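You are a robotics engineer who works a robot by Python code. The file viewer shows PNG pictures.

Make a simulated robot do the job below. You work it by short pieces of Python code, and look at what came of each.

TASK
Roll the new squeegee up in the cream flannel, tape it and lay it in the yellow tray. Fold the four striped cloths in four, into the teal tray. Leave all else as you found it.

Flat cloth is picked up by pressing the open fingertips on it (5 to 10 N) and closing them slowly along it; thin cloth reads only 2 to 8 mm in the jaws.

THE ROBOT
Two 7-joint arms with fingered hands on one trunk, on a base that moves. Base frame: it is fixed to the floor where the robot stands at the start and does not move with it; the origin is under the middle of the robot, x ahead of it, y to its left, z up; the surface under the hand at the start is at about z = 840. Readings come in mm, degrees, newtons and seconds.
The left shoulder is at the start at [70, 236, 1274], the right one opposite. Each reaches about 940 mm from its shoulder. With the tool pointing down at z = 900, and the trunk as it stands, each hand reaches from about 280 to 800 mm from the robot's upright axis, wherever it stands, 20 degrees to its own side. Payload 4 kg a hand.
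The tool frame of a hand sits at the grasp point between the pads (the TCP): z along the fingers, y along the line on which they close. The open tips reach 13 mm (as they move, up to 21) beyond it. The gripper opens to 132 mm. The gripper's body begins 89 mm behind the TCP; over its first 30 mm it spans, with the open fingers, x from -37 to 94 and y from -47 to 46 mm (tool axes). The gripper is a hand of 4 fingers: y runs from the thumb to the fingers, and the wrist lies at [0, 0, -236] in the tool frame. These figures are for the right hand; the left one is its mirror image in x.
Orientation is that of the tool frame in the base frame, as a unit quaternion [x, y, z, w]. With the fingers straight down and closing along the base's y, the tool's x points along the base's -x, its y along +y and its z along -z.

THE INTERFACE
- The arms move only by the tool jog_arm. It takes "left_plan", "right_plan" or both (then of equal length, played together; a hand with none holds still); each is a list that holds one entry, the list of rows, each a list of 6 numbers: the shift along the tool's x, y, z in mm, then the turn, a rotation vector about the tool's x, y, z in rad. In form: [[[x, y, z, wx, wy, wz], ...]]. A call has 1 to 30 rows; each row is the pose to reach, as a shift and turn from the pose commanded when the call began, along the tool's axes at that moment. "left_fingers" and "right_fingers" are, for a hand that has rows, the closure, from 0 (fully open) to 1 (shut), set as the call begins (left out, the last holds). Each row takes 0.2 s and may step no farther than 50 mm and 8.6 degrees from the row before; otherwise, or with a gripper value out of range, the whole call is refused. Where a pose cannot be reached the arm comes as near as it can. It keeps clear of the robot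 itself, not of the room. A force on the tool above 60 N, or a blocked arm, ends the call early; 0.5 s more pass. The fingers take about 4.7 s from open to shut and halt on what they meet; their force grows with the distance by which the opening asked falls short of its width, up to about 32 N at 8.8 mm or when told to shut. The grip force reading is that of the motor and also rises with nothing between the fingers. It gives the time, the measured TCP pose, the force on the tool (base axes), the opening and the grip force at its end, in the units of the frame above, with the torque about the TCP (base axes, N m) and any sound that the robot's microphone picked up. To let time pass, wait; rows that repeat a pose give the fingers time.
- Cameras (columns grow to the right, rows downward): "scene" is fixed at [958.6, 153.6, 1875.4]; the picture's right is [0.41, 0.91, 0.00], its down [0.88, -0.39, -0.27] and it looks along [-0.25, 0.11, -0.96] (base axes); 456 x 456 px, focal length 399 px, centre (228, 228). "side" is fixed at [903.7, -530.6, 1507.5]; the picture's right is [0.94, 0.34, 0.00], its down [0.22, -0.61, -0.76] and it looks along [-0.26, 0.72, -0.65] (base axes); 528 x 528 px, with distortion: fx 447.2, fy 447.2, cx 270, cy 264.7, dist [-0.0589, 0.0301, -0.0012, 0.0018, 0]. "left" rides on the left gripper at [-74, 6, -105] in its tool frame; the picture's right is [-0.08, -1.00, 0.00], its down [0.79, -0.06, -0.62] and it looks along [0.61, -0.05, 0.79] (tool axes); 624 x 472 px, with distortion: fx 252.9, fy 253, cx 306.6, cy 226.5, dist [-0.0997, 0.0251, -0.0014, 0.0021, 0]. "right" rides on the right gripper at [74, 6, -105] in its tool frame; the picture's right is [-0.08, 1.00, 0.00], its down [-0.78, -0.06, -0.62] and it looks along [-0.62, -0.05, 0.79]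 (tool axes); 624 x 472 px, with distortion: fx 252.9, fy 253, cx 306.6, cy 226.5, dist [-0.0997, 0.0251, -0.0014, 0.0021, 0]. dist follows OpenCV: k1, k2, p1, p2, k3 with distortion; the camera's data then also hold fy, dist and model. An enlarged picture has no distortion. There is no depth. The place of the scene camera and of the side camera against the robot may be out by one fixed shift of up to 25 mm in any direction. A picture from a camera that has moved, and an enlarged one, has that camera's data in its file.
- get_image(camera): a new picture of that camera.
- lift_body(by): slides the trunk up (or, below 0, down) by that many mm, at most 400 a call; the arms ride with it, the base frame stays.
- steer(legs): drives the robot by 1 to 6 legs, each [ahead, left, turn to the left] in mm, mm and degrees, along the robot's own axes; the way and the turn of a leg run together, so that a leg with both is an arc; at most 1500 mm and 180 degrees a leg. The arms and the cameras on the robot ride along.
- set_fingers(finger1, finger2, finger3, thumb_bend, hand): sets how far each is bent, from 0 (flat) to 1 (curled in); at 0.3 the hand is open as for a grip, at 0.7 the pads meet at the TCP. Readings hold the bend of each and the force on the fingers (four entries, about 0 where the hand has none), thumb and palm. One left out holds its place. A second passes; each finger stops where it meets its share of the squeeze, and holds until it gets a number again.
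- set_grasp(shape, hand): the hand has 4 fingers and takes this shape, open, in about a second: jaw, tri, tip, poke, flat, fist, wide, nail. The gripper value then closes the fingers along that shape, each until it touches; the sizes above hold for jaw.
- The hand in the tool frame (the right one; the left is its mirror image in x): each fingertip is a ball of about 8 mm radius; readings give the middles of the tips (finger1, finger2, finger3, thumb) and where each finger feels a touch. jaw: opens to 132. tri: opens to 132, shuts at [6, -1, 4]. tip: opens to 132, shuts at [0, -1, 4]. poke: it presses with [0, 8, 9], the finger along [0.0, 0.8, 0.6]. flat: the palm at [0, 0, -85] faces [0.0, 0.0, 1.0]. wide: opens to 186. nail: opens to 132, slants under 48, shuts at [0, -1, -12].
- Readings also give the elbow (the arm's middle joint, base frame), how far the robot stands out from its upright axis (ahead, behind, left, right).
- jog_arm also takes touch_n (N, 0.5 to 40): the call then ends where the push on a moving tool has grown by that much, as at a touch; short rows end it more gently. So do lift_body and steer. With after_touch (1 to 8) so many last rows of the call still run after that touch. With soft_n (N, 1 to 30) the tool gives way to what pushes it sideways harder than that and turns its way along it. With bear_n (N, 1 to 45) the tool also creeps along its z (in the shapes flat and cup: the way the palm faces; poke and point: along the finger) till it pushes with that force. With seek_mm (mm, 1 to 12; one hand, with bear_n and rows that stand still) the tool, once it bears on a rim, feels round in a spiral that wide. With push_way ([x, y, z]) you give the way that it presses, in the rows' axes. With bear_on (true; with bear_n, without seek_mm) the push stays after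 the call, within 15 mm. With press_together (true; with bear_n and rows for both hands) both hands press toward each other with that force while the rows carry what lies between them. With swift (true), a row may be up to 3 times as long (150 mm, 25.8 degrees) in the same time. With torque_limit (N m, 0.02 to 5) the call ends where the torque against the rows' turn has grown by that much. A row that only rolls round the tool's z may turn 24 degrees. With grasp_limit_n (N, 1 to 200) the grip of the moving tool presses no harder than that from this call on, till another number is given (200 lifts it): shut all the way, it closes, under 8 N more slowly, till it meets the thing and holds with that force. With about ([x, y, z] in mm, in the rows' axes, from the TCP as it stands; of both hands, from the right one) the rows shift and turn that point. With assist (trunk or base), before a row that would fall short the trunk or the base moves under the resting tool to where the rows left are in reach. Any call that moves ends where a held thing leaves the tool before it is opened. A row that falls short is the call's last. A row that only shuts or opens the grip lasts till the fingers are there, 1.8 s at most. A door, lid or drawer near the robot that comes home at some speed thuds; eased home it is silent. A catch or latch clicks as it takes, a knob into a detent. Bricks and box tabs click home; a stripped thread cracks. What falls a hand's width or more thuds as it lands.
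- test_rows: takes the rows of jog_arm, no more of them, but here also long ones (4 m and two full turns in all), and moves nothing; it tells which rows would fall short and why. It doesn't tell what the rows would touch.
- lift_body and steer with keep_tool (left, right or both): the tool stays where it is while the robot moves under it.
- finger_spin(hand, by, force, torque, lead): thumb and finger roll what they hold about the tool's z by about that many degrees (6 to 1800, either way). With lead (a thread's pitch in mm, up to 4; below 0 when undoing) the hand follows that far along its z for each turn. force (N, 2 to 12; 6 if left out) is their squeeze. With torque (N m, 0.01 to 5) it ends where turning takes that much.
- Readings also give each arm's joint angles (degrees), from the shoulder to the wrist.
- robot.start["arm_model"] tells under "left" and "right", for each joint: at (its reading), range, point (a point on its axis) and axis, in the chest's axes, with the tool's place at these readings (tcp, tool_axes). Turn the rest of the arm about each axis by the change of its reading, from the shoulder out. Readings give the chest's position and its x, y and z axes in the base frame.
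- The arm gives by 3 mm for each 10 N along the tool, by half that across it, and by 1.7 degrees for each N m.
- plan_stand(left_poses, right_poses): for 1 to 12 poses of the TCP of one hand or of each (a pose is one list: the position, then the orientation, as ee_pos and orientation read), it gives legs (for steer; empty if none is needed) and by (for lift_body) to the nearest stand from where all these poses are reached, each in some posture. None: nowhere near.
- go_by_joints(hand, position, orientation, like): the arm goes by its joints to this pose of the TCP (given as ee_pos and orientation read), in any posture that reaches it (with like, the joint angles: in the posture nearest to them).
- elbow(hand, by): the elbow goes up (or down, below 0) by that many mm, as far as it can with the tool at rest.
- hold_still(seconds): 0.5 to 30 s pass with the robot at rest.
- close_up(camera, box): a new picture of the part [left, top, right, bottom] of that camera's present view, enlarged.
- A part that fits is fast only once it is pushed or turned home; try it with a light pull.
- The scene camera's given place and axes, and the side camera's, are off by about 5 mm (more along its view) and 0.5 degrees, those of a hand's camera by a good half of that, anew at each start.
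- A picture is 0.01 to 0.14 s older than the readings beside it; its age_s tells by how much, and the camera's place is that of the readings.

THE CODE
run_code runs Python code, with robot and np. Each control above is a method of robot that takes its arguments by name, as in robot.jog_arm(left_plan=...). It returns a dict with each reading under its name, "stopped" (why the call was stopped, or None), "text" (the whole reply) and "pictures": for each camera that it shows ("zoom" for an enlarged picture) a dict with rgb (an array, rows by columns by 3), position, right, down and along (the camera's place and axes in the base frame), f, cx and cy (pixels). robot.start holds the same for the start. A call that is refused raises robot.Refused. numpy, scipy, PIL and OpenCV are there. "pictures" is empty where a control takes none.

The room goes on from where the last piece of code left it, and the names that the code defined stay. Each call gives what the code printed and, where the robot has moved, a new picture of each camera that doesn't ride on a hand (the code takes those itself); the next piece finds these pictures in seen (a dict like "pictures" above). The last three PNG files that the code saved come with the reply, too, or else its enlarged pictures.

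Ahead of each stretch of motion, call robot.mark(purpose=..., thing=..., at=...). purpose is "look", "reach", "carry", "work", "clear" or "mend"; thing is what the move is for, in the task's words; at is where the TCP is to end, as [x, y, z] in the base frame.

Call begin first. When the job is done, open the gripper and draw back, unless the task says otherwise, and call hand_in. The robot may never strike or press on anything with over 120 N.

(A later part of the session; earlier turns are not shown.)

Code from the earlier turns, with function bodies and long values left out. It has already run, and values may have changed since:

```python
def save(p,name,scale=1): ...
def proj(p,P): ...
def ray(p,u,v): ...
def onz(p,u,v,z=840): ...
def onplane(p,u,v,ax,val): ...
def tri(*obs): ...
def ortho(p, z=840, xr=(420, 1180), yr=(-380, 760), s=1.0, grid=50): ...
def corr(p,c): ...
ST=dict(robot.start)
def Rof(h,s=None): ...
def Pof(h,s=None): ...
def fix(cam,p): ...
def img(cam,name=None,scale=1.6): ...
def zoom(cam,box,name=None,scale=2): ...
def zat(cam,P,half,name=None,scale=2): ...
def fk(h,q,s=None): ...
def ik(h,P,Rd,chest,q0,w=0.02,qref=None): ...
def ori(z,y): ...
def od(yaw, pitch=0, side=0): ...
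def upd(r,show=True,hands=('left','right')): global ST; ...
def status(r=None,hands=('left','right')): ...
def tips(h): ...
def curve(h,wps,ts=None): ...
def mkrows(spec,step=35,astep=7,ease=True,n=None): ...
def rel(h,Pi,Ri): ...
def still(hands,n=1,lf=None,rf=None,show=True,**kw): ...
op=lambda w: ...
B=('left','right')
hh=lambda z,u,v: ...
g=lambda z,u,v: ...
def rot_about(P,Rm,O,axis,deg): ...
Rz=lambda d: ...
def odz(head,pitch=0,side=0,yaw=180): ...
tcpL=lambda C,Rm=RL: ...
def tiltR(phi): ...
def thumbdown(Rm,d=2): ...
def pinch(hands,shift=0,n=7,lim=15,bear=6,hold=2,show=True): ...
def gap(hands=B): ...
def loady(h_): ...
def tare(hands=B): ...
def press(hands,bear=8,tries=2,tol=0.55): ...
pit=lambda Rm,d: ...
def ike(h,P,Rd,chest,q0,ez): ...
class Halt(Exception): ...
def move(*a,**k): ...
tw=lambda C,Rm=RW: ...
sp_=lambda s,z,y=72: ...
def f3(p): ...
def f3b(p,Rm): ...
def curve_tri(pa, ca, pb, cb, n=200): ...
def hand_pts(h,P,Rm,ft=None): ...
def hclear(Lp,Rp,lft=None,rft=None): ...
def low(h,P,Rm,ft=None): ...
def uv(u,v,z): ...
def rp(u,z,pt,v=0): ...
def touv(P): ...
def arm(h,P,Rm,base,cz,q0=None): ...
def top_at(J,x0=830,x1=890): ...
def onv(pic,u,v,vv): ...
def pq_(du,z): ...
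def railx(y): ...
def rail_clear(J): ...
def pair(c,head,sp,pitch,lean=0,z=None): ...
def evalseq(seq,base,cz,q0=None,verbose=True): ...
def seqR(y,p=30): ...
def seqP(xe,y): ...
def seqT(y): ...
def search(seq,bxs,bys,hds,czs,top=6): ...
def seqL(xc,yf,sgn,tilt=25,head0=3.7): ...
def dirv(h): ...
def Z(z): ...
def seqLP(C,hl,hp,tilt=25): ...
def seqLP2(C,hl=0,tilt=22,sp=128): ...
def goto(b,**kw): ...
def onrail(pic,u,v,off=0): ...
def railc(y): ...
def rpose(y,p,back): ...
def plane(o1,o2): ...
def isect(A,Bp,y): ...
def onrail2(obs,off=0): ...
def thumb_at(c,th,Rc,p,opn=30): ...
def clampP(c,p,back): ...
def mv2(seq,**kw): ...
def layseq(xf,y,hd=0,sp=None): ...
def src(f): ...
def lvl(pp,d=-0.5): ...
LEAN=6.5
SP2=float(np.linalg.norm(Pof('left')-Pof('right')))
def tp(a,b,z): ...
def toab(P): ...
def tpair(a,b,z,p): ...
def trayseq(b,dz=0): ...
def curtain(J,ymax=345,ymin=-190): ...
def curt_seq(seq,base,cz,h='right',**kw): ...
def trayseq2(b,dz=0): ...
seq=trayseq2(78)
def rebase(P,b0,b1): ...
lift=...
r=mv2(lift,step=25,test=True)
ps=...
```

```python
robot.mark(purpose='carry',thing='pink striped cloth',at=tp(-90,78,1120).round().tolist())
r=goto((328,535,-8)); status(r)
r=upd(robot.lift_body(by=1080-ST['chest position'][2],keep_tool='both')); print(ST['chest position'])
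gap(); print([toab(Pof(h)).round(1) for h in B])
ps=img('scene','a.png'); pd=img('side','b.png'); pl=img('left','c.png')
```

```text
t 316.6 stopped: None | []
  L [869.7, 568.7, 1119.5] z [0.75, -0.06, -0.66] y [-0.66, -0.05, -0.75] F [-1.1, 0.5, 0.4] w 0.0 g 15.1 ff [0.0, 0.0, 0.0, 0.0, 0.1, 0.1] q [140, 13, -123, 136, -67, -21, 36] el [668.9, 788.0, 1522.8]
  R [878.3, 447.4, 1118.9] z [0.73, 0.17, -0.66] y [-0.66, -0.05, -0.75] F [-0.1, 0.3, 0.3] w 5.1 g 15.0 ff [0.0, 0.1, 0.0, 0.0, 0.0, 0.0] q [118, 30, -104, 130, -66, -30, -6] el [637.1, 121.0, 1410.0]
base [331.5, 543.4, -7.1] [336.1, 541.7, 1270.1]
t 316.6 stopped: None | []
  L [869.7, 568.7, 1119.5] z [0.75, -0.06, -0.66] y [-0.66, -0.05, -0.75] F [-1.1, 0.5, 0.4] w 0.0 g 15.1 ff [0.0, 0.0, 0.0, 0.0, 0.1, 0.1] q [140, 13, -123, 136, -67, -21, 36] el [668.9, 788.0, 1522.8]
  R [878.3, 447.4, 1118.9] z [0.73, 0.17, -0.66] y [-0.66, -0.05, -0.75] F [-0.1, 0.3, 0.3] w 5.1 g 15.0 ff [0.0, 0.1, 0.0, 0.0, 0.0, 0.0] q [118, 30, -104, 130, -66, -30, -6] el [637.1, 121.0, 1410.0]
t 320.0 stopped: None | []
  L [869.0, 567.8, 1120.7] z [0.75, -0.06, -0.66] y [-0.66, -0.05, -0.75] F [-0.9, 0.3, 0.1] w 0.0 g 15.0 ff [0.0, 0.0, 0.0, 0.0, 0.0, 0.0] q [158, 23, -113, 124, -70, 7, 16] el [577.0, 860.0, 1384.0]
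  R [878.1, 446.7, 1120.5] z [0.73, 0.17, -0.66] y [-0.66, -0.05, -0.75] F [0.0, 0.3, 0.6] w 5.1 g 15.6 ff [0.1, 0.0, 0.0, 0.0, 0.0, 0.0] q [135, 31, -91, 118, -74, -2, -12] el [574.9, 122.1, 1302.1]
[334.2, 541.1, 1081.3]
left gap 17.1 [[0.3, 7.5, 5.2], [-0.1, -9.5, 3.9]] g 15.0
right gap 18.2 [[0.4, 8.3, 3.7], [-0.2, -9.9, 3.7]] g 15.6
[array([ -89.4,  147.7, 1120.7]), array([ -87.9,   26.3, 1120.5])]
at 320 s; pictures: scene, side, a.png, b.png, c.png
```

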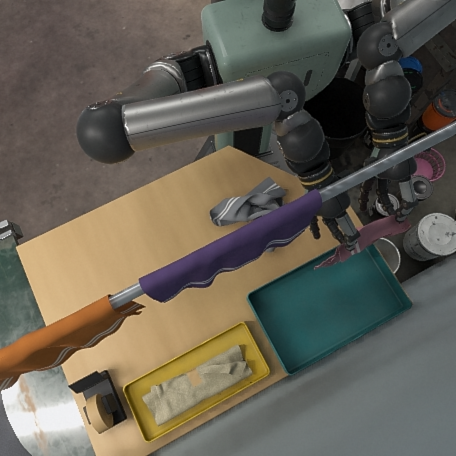

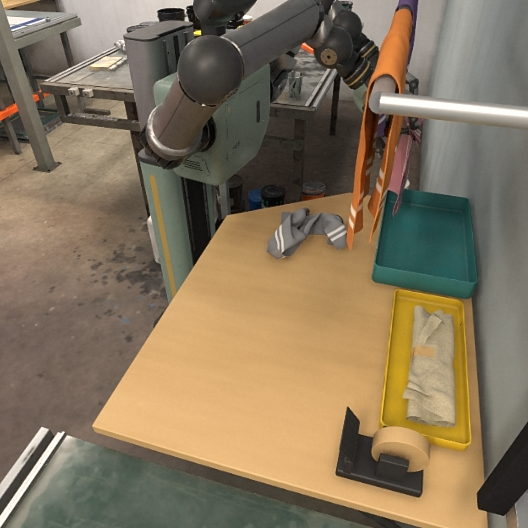

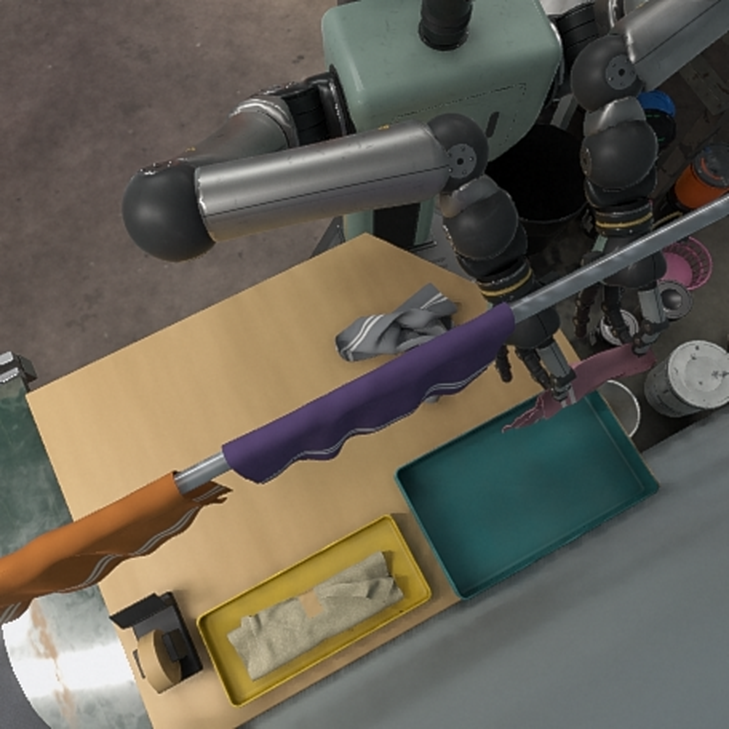

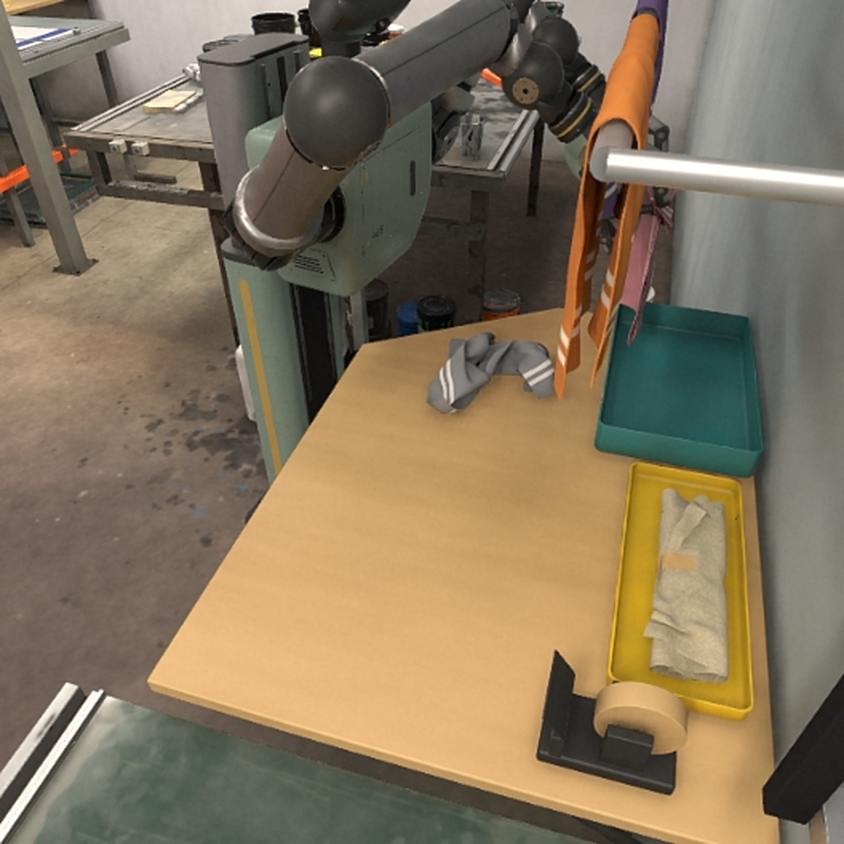

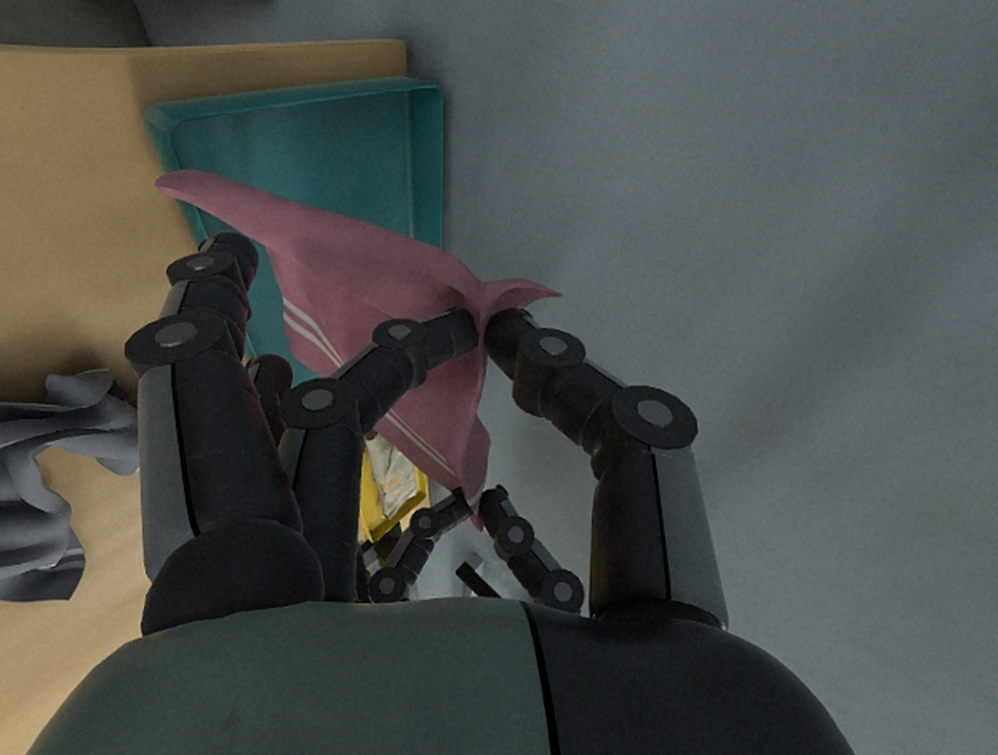

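```python
pr=img('right','a.png')
print('right bottom',[ (toab(x[0]).round(1),x[1]) for x in [tri(g(ps,503,431),g(pd,631,342))]])
print('tray far-left rim corner',toab(tri(g(pl,441,84),g(ps,658,488))[0]), 'near-left',toab(tri(g(pl,146,112),g(ps,585,372))[0]))
z1=zat('scene',tp(-80,78,1000),160,'b.png')
```

```text
right bottom [(array([-81.9,   1.6, 916.2]), [0.3, 0.3])]
tray far-left rim corner [101.9 170.3 892.5] near-left [-108.3  175.5  885.3]
at 320 s; pictures: a.png, b.png
```

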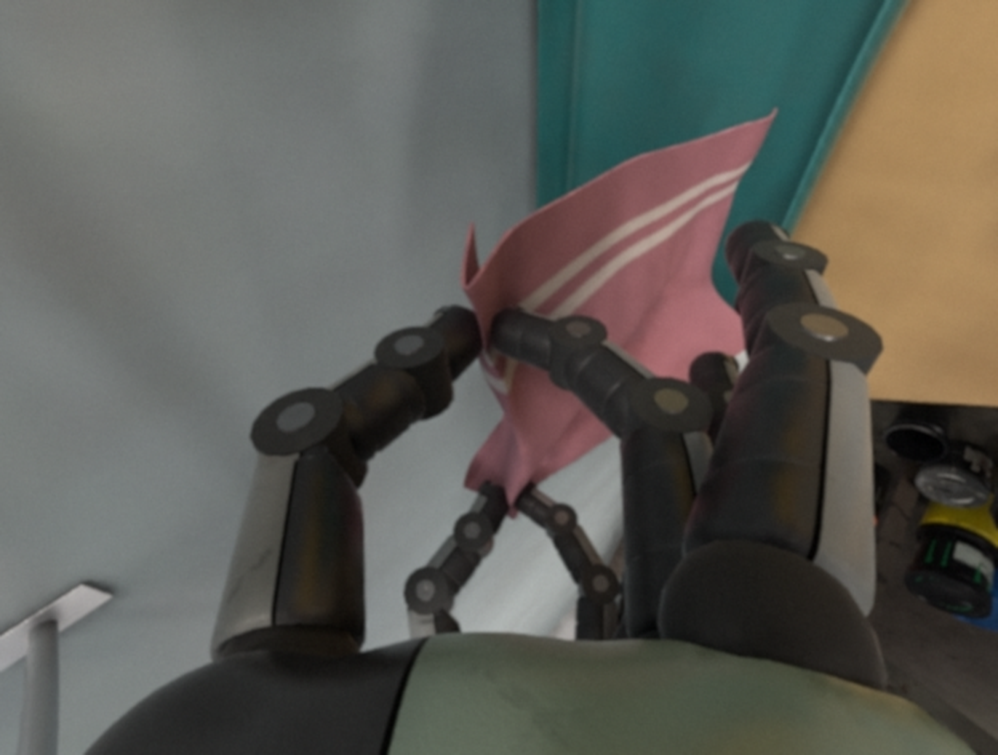

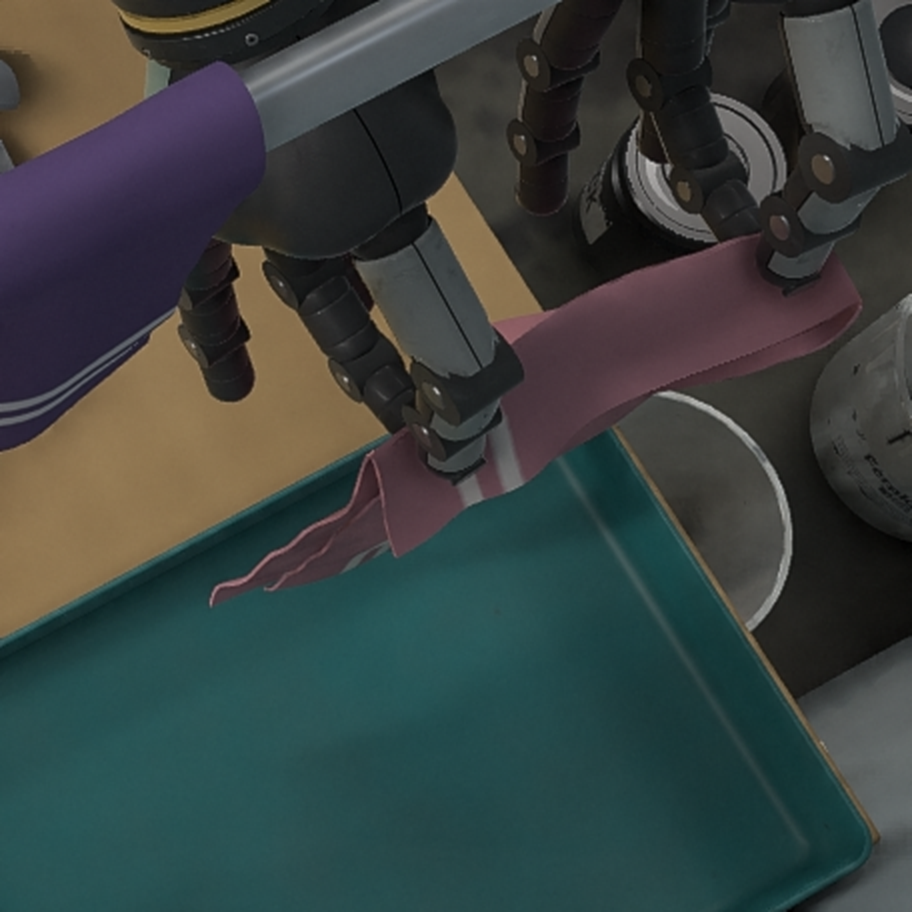

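```python
b0=70
seq=[tpair(a,b,z,p) for a,b,z,p in ((0,76,1108,54),(64,b0,1086,58),(74,b0,1058,58),(55,b0,1036,54),(-10,b0,975,34),(-60,b0,928,7))]
r=mv2(seq,step=18,test=True)
if 'every row' in r['text']:
    robot.mark(purpose='work',thing='pink striped cloth: second fold in the teal tray',at=tp(-60,b0,928).round().tolist())
    mv2(seq,step=18); gap()
    z1=zat('scene',tp(0,70,860),170,'a.png'); z2=zat('side',tp(0,70,880),170,'b.png'); pr=img('right','c.png'); pl=img('left')
```

```text
rows 23 every row is in reach
left fingertips at the last pose, as now bent (base frame): [[822.0, 570.0, 911.0], [892.0, 551.0, 921.0], [825.0, 524.0, 916.0], [909.0, 553.0, 924.0]]
right fingertips at the last pose, as now bent (base frame): [[831.0, 404.0, 911.0], [899.0, 431.0, 923.0], [829.0, 449.0, 916.0], [917.0, 432.0, 925.0]]
t 326.0 stopped: None | ["left joints allow a turn about the tool's z of: [180.0, -180.0]", "right joints allow a turn about the tool's z of: [200.0, -160.0]"]
  L [899.4, 553.0, 926.7] z [0.13, -0.11, -0.99] y [-0.99, -0.06, -0.12] F [-0.2, 0.1, 0.3] w 0.0 g 15.4 ff [0.1, 0.0, 0.0, 0.0, 0.1, 0.0] q [131, 21, -120, 100, -62, 28, 0] el [702.1, 832.9, 1287.0]
  R [907.0, 431.3, 926.0] z [0.11, 0.12, -0.99] y [-0.99, -0.06, -0.12] F [-0.3, 0.2, 0.6] w 5.1 g 15.0 ff [0.0, 0.0, 0.0, 0.0, 0.0, 0.0] q [121, 17, -110, 88, -71, 27, -28] el [658.0, 191.1, 1247.9]
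left gap 17.9 [[-0.1, 9.1, 4.8], [0.1, -8.7, 3.2]] g 15.4
right gap 18.2 [[0.3, 8.8, 3.9], [0.5, -9.4, 3.2]] g 15.0
at 326 s; pictures: scene, side, a.png, b.png, c.png
```

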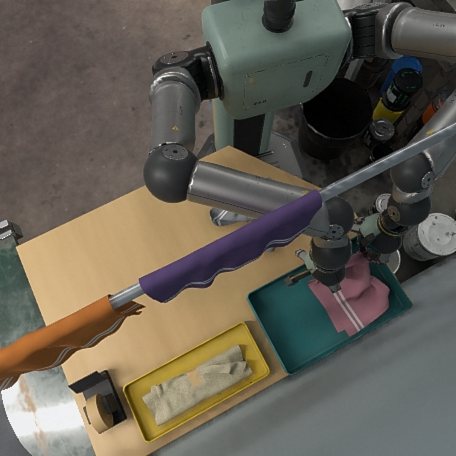

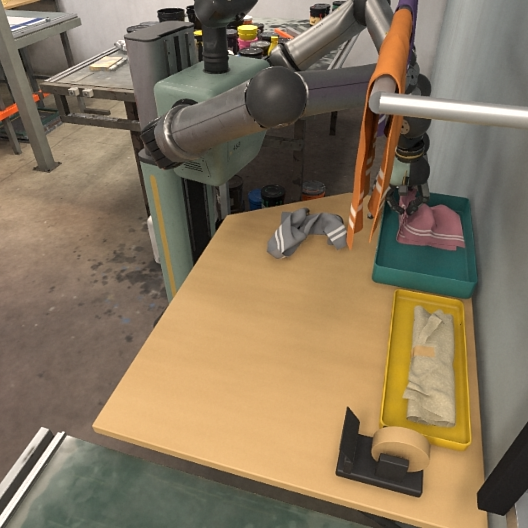

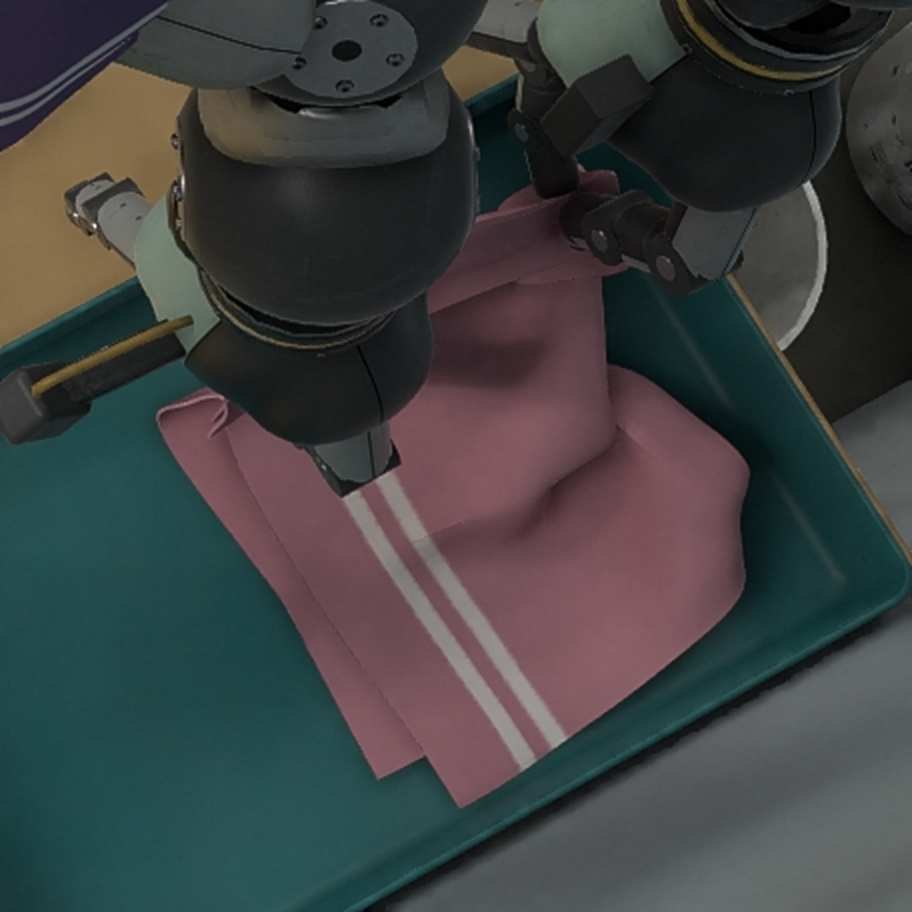

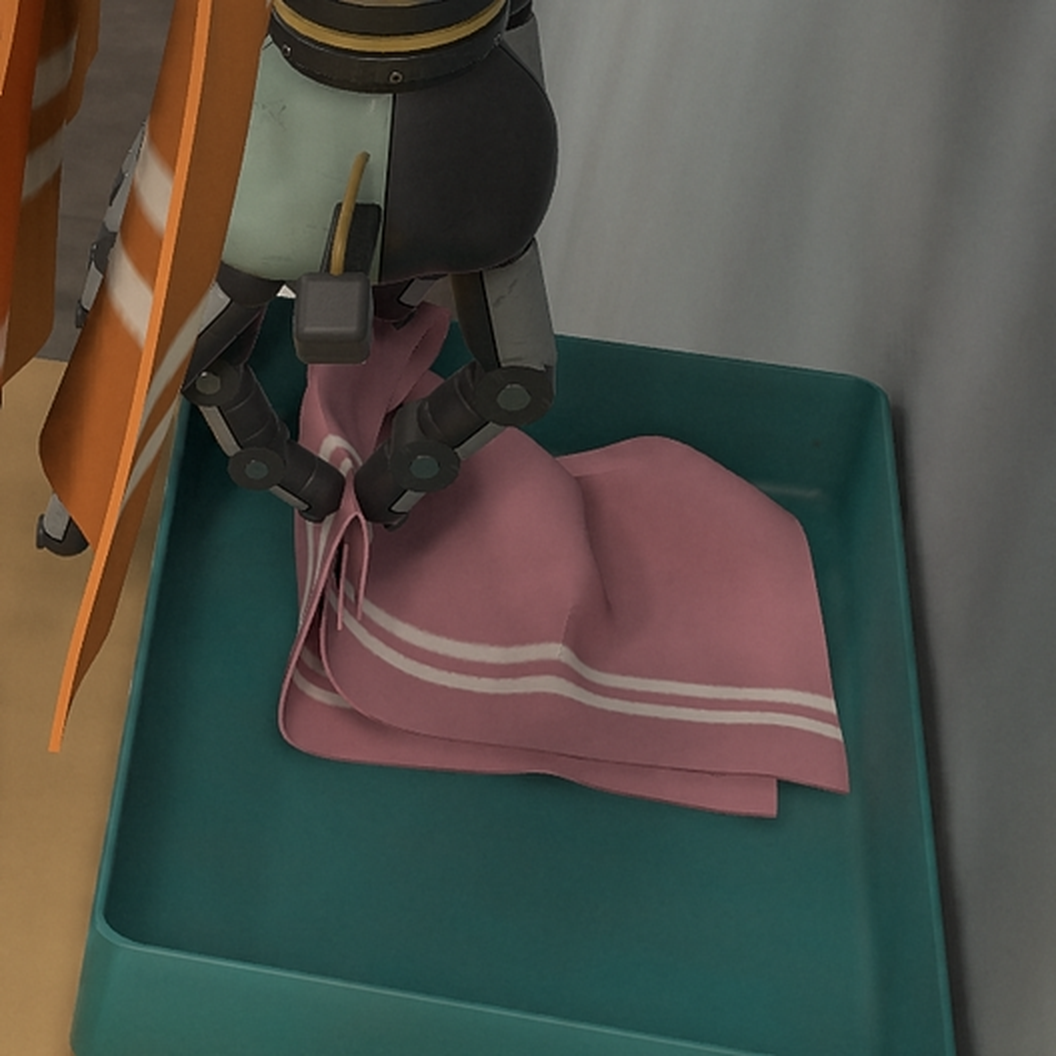

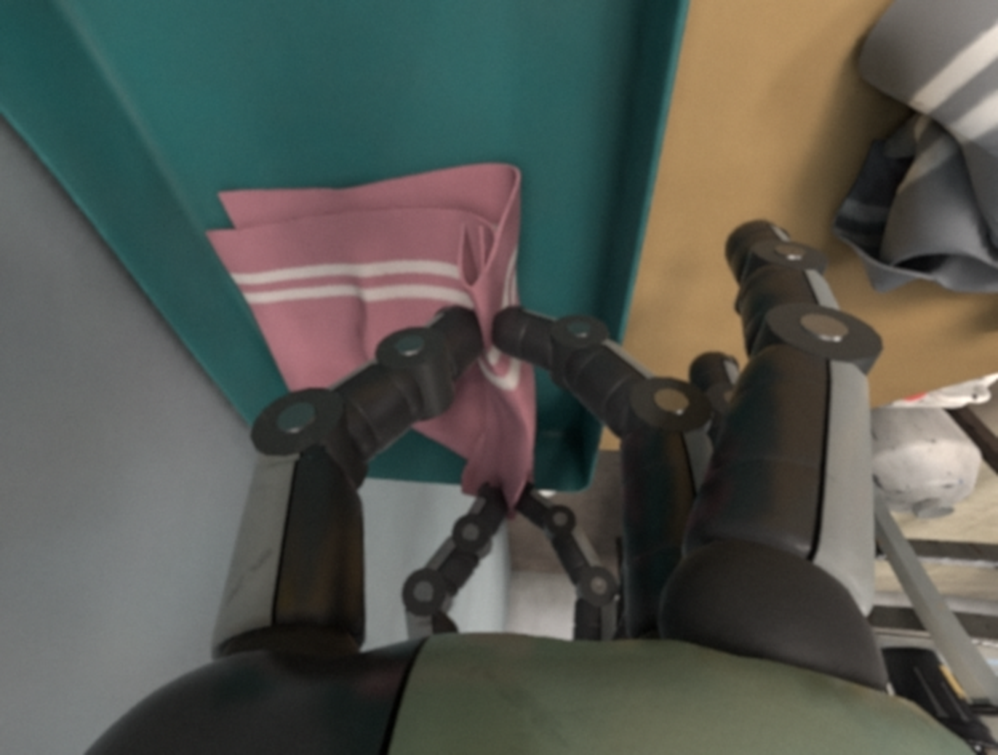

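```python
for nm,o in (('top corner',(hh(z1,460,806),hh(z2,849,792),g(pr,207,232))),('low corner',(hh(z1,378,778),hh(z2,776,816),g(pr,219,192))),('far-left 1',(hh(z1,745,585),hh(z2,800,520))),('far-left 2',(hh(z1,749,468),hh(z2,655,437))),('ridge',(hh(z1,412,540),hh(z2,562,645))),('foldR',(hh(z1,157,412),hh(z2,283,735),g(pr,515,166)))):
    X,e=tri(*o); print(nm,toab(X).round(1),e)
save(pl,'a.png',1.6)
z3=zoom('left',[130,20,400,230],'b.png')
```

```text
top corner [100.4   9.3 844.1] [1.8, 1.4, 3.0]
low corner [ 78.7 -11.8 846.6] [2.2, 1.3, 3.3]
far-left 1 [ 85.  135.1 858.5] [2.3, 2.3]
far-left 2 [ 44.7 156.3 868.1] [4.0, 4.0]
ridge [ 15.   40.5 860.7] [0.2, 0.2]
foldR [-64.6 -16.1 851. ] [3.1, 1.9, 3.5]
at 326 s; pictures: a.png, b.png
```

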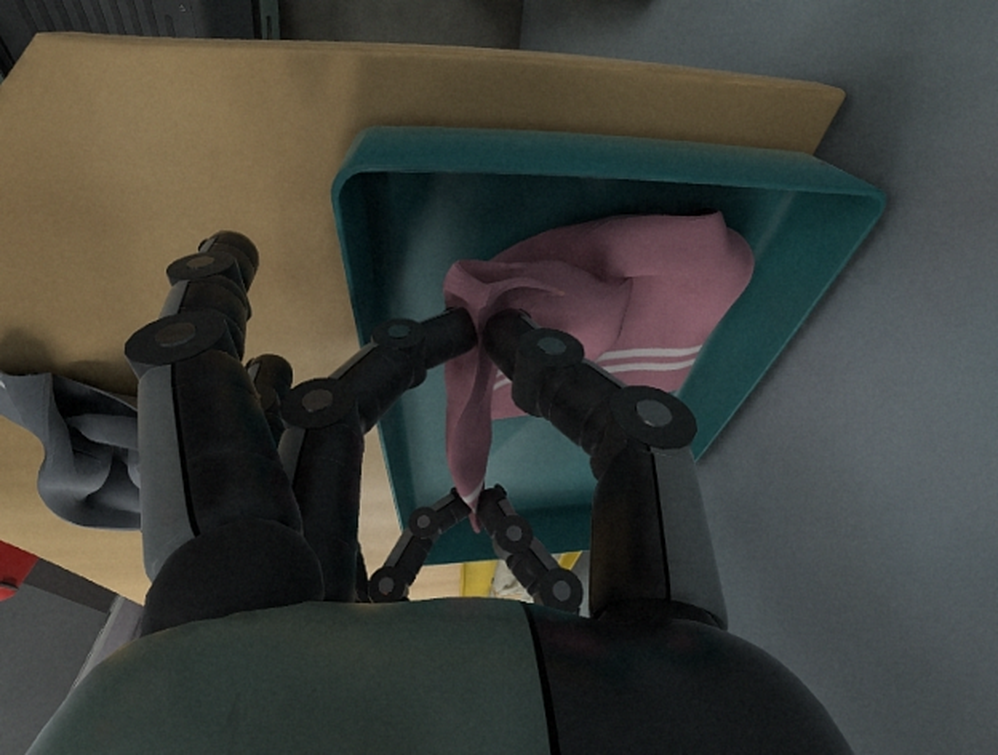

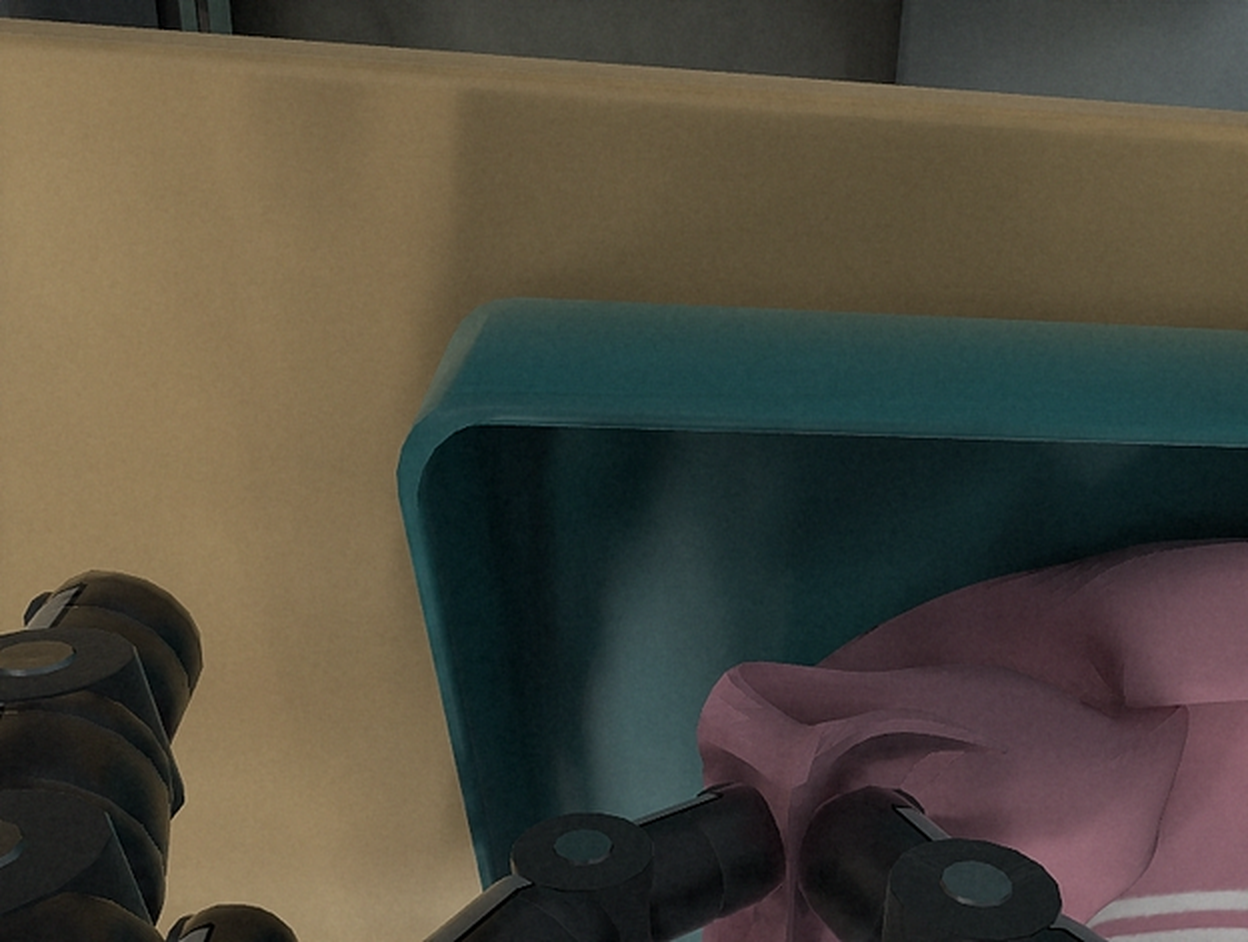

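```python
seq=[tpair(a,b,z,p) for a,b,z,p in ((-20,b0,985,34),(40,b0,1046,54),(82,b0,1074,58))]
r=mv2(seq,step=22,test=True)
if 'every row' in r['text']:
    robot.mark(purpose='mend',thing='pink striped cloth: free its tucked corner',at=tp(82,b0,1074).round().tolist())
    mv2(seq,step=22); gap()
    z1=zat('scene',tp(60,70,950),170,'a.png'); z2=zat('side',tp(60,70,950),170,'b.png'); pl=img('left','c.png'); pr=img('right')
```

```text
rows 12 every row is in reach
left fingertips at the last pose, as now bent (base frame): [[1004.0, 582.0, 1004.0], [1041.0, 561.0, 1064.0], [1003.0, 536.0, 1008.0], [1049.0, 562.0, 1080.0]]
right fingertips at the last pose, as now bent (base frame): [[1014.0, 416.0, 1005.0], [1047.0, 441.0, 1065.0], [1007.0, 461.0, 1009.0], [1055.0, 442.0, 1081.0]]
t 329.0 stopped: None | ["left joints allow a turn about the tool's z of: [180.0, -180.0]", "right joints allow a turn about the tool's z of: [220.0, -160.0]"]
  L [1041.8, 562.3, 1074.2] z [0.85, -0.06, -0.53] y [-0.53, -0.03, -0.85] F [-1.4, 0.8, 0.2] w 0.0 g 14.8 ff [0.0, 0.0, 0.0, 0.1, 0.0, 0.0] q [141, 19, -125, 104, -57, -16, -1] el [664.0, 826.0, 1331.9]
  R [1047.7, 440.0, 1074.5] z [0.83, 0.17, -0.53] y [-0.53, -0.03, -0.85] F [0.0, 0.2, 0.3] w 5.1 g 14.6 ff [0.0, 0.0, 0.0, 0.1, 0.1, 0.1] q [126, 24, -108, 97, -50, -17, -30] el [628.9, 151.0, 1264.0]
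left gap 16.8 [[-0.6, 7.2, 4.4], [0.8, -9.5, 4.3]] g 14.8
right gap 17.0 [[0.8, 7.6, 2.7], [0.5, -9.4, 3.2]] g 14.6
at 330 s; pictures: scene, side, a.png, b.png, c.png
```

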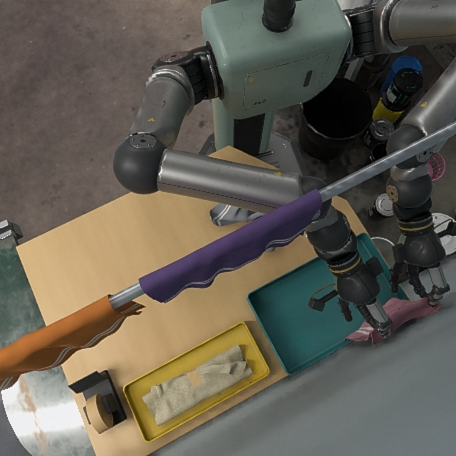

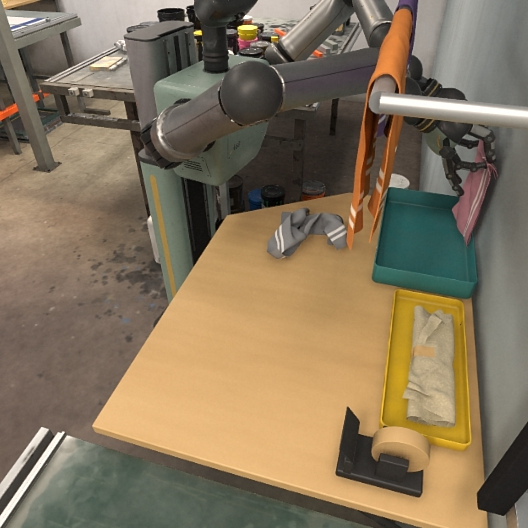

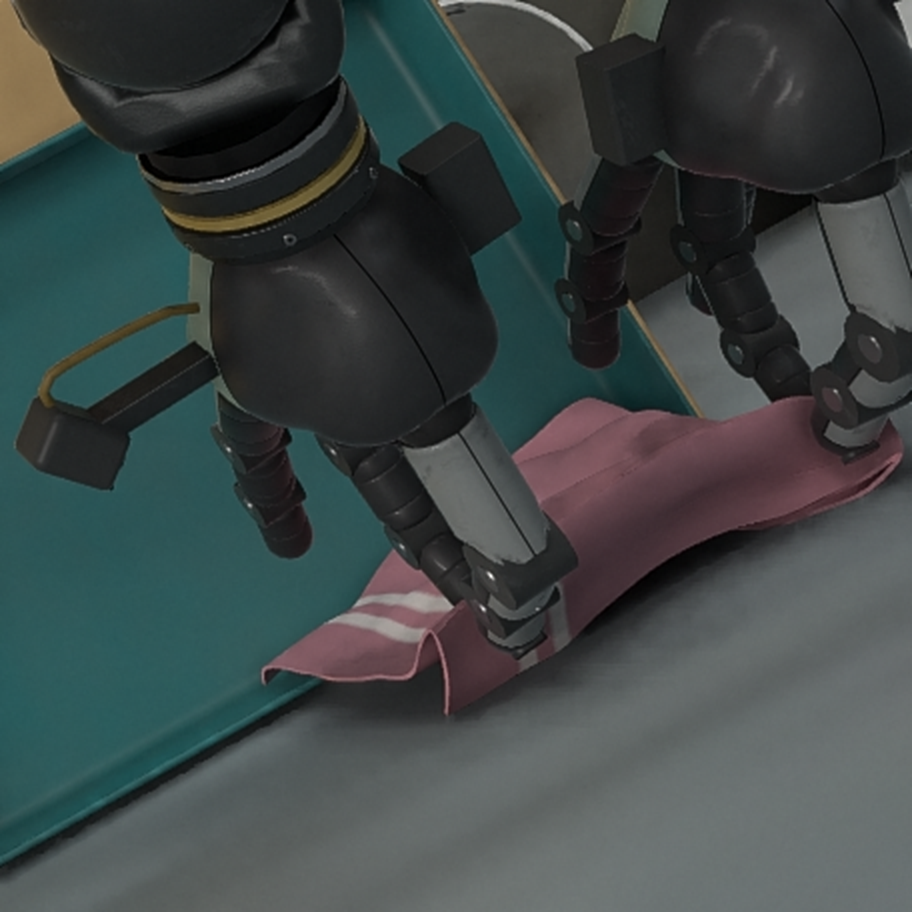

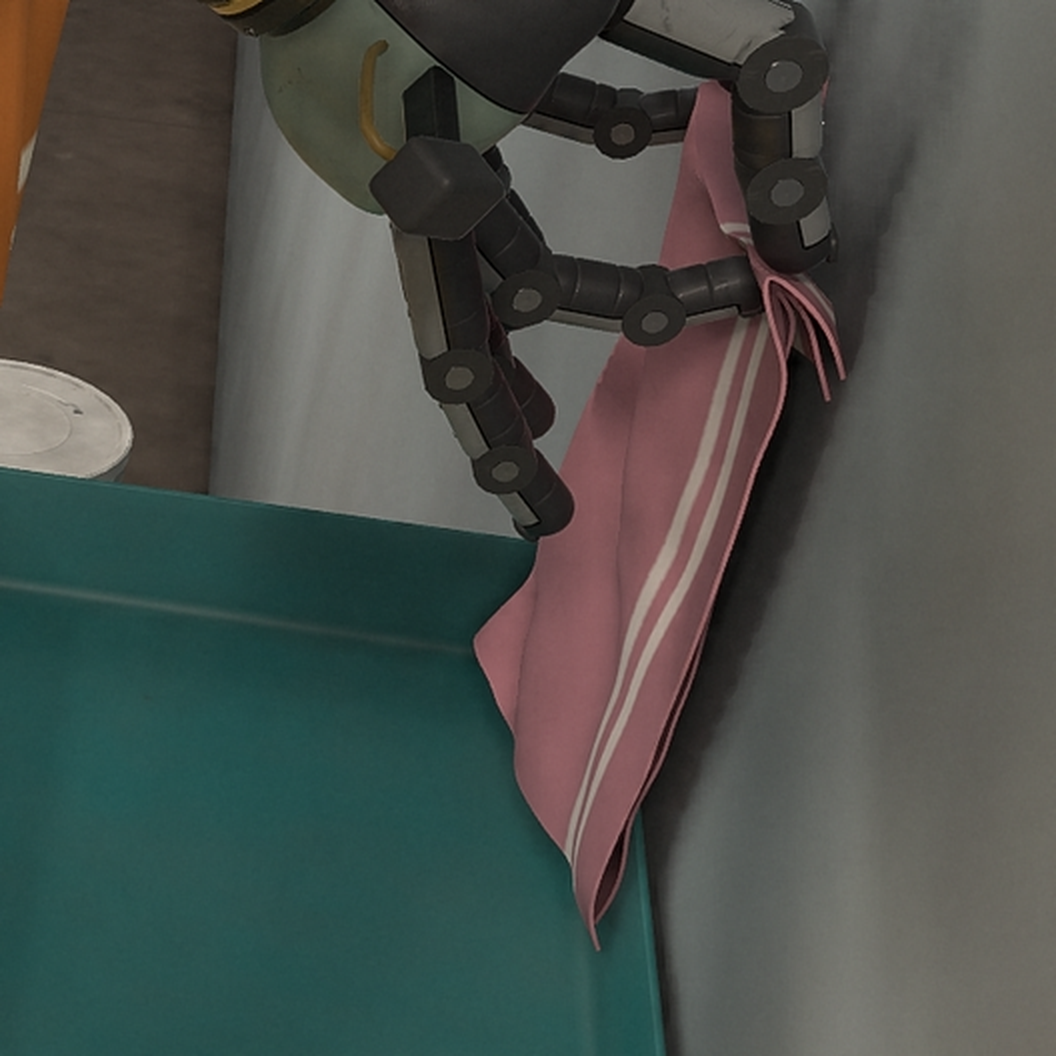

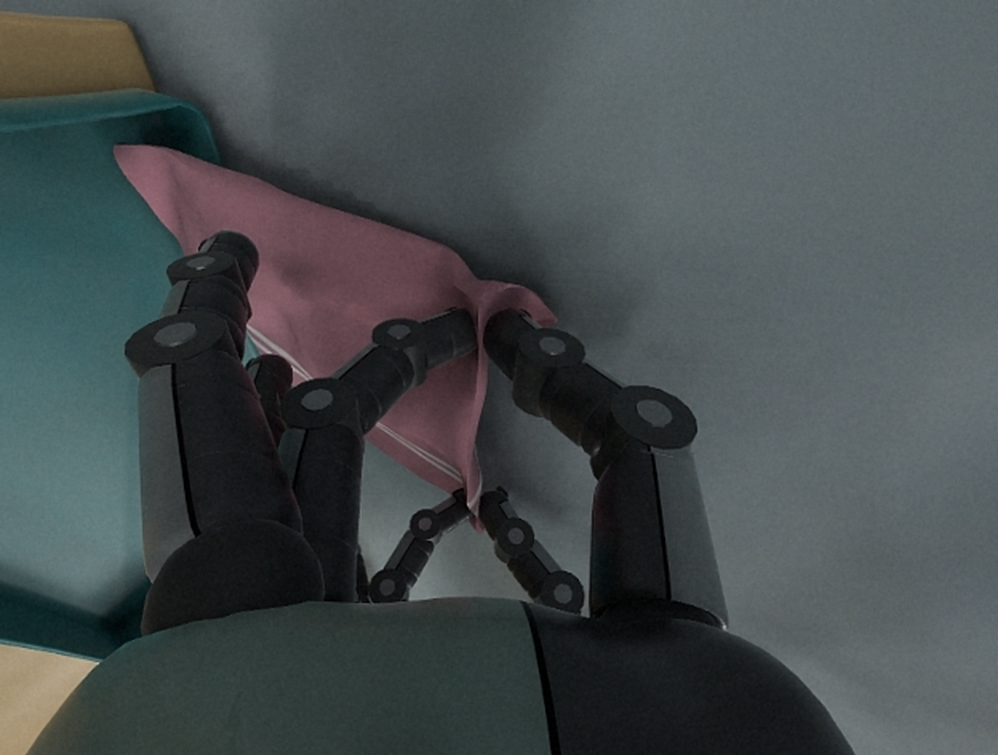

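```python
for nm,o in (('right bottom',(hh(z1,265,683),hh(z2,598,949))),('left bottom',(hh(z1,588,398),hh(z2,473,643),g(pl,115,147)))):
    X,e=tri(*o); print(nm,toab(X).round(1),e)
print([toab(Pof(h)).round(1) for h in B])
```

```text
right bottom [102.4  -7.2 858.3] [0.6, 0.6]
left bottom [ 70.  153.4 862.6] [2.9, 2.0, 1.7]
[array([  82.7,  131.4, 1074.2]), array([  80.9,    8.9, 1074.5])]
at 330 s; pictures: none, as the robot has not moved
```

```python
seq=[tpair(a,b,z,p) for a,b,z,p in ((80,b0,1058,57),(45,b0,1049,53),(10,b0,1033,46),(-30,b0,1000,34),(-60,b0,965,19),(-82,b0,935,7))]
r=mv2(seq,step=16,test=True)
if 'every row' in r['text']:
    robot.mark(purpose='work',thing='pink striped cloth: second fold in the teal tray',at=tp(-82,b0,935).round().tolist())
    mv2(seq,step=16); gap()
    z1=zat('scene',tp(0,70,860),170,'a.png'); z2=zat('side',tp(0,70,880),170,'b.png'); pl=img('left','c.png'); pr=img('right')
```

```text
rows 16 every row is in reach
left fingertips at the last pose, as now bent (base frame): [[799.0, 568.0, 919.0], [870.0, 550.0, 929.0], [802.0, 523.0, 924.0], [886.0, 551.0, 932.0]]
right fingertips at the last pose, as now bent (base frame): [[811.0, 403.0, 918.0], [878.0, 430.0, 931.0], [808.0, 449.0, 924.0], [895.0, 431.0, 933.0]]
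t 333.4 stopped: None | ["left joints allow a turn about the tool's z of: [180.0, -170.0]", "right joints allow a turn about the tool's z of: [200.0, -160.0]"]
  L [876.9, 551.5, 935.2] z [0.13, -0.11, -0.99] y [-0.99, -0.06, -0.12] F [-0.3, 0.0, 0.3] w 0.0 g 14.9 ff [0.0, 0.0, 0.0, 0.0, 0.1, 0.1] q [133, 22, -119, 104, -62, 28, 3] el [695.0, 839.9, 1295.8]
  R [886.5, 429.9, 934.3] z [0.11, 0.12, -0.99] y [-0.99, -0.06, -0.12] F [-0.2, 0.3, 0.3] w 4.9 g 14.8 ff [0.1, 0.0, 0.0, 0.1, 0.0, 0.0] q [124, 19, -110, 93, -70, 28, -25] el [646.8, 180.2, 1259.0]
left gap 18.1 [[0.0, 9.3, 4.5], [-0.2, -8.8, 3.4]] g 14.9
right gap 19.0 [[-0.4, 9.5, 4.3], [0.5, -9.4, 3.2]] g 14.8
at 334 s; pictures: scene, side, a.png, b.png, c.png
```

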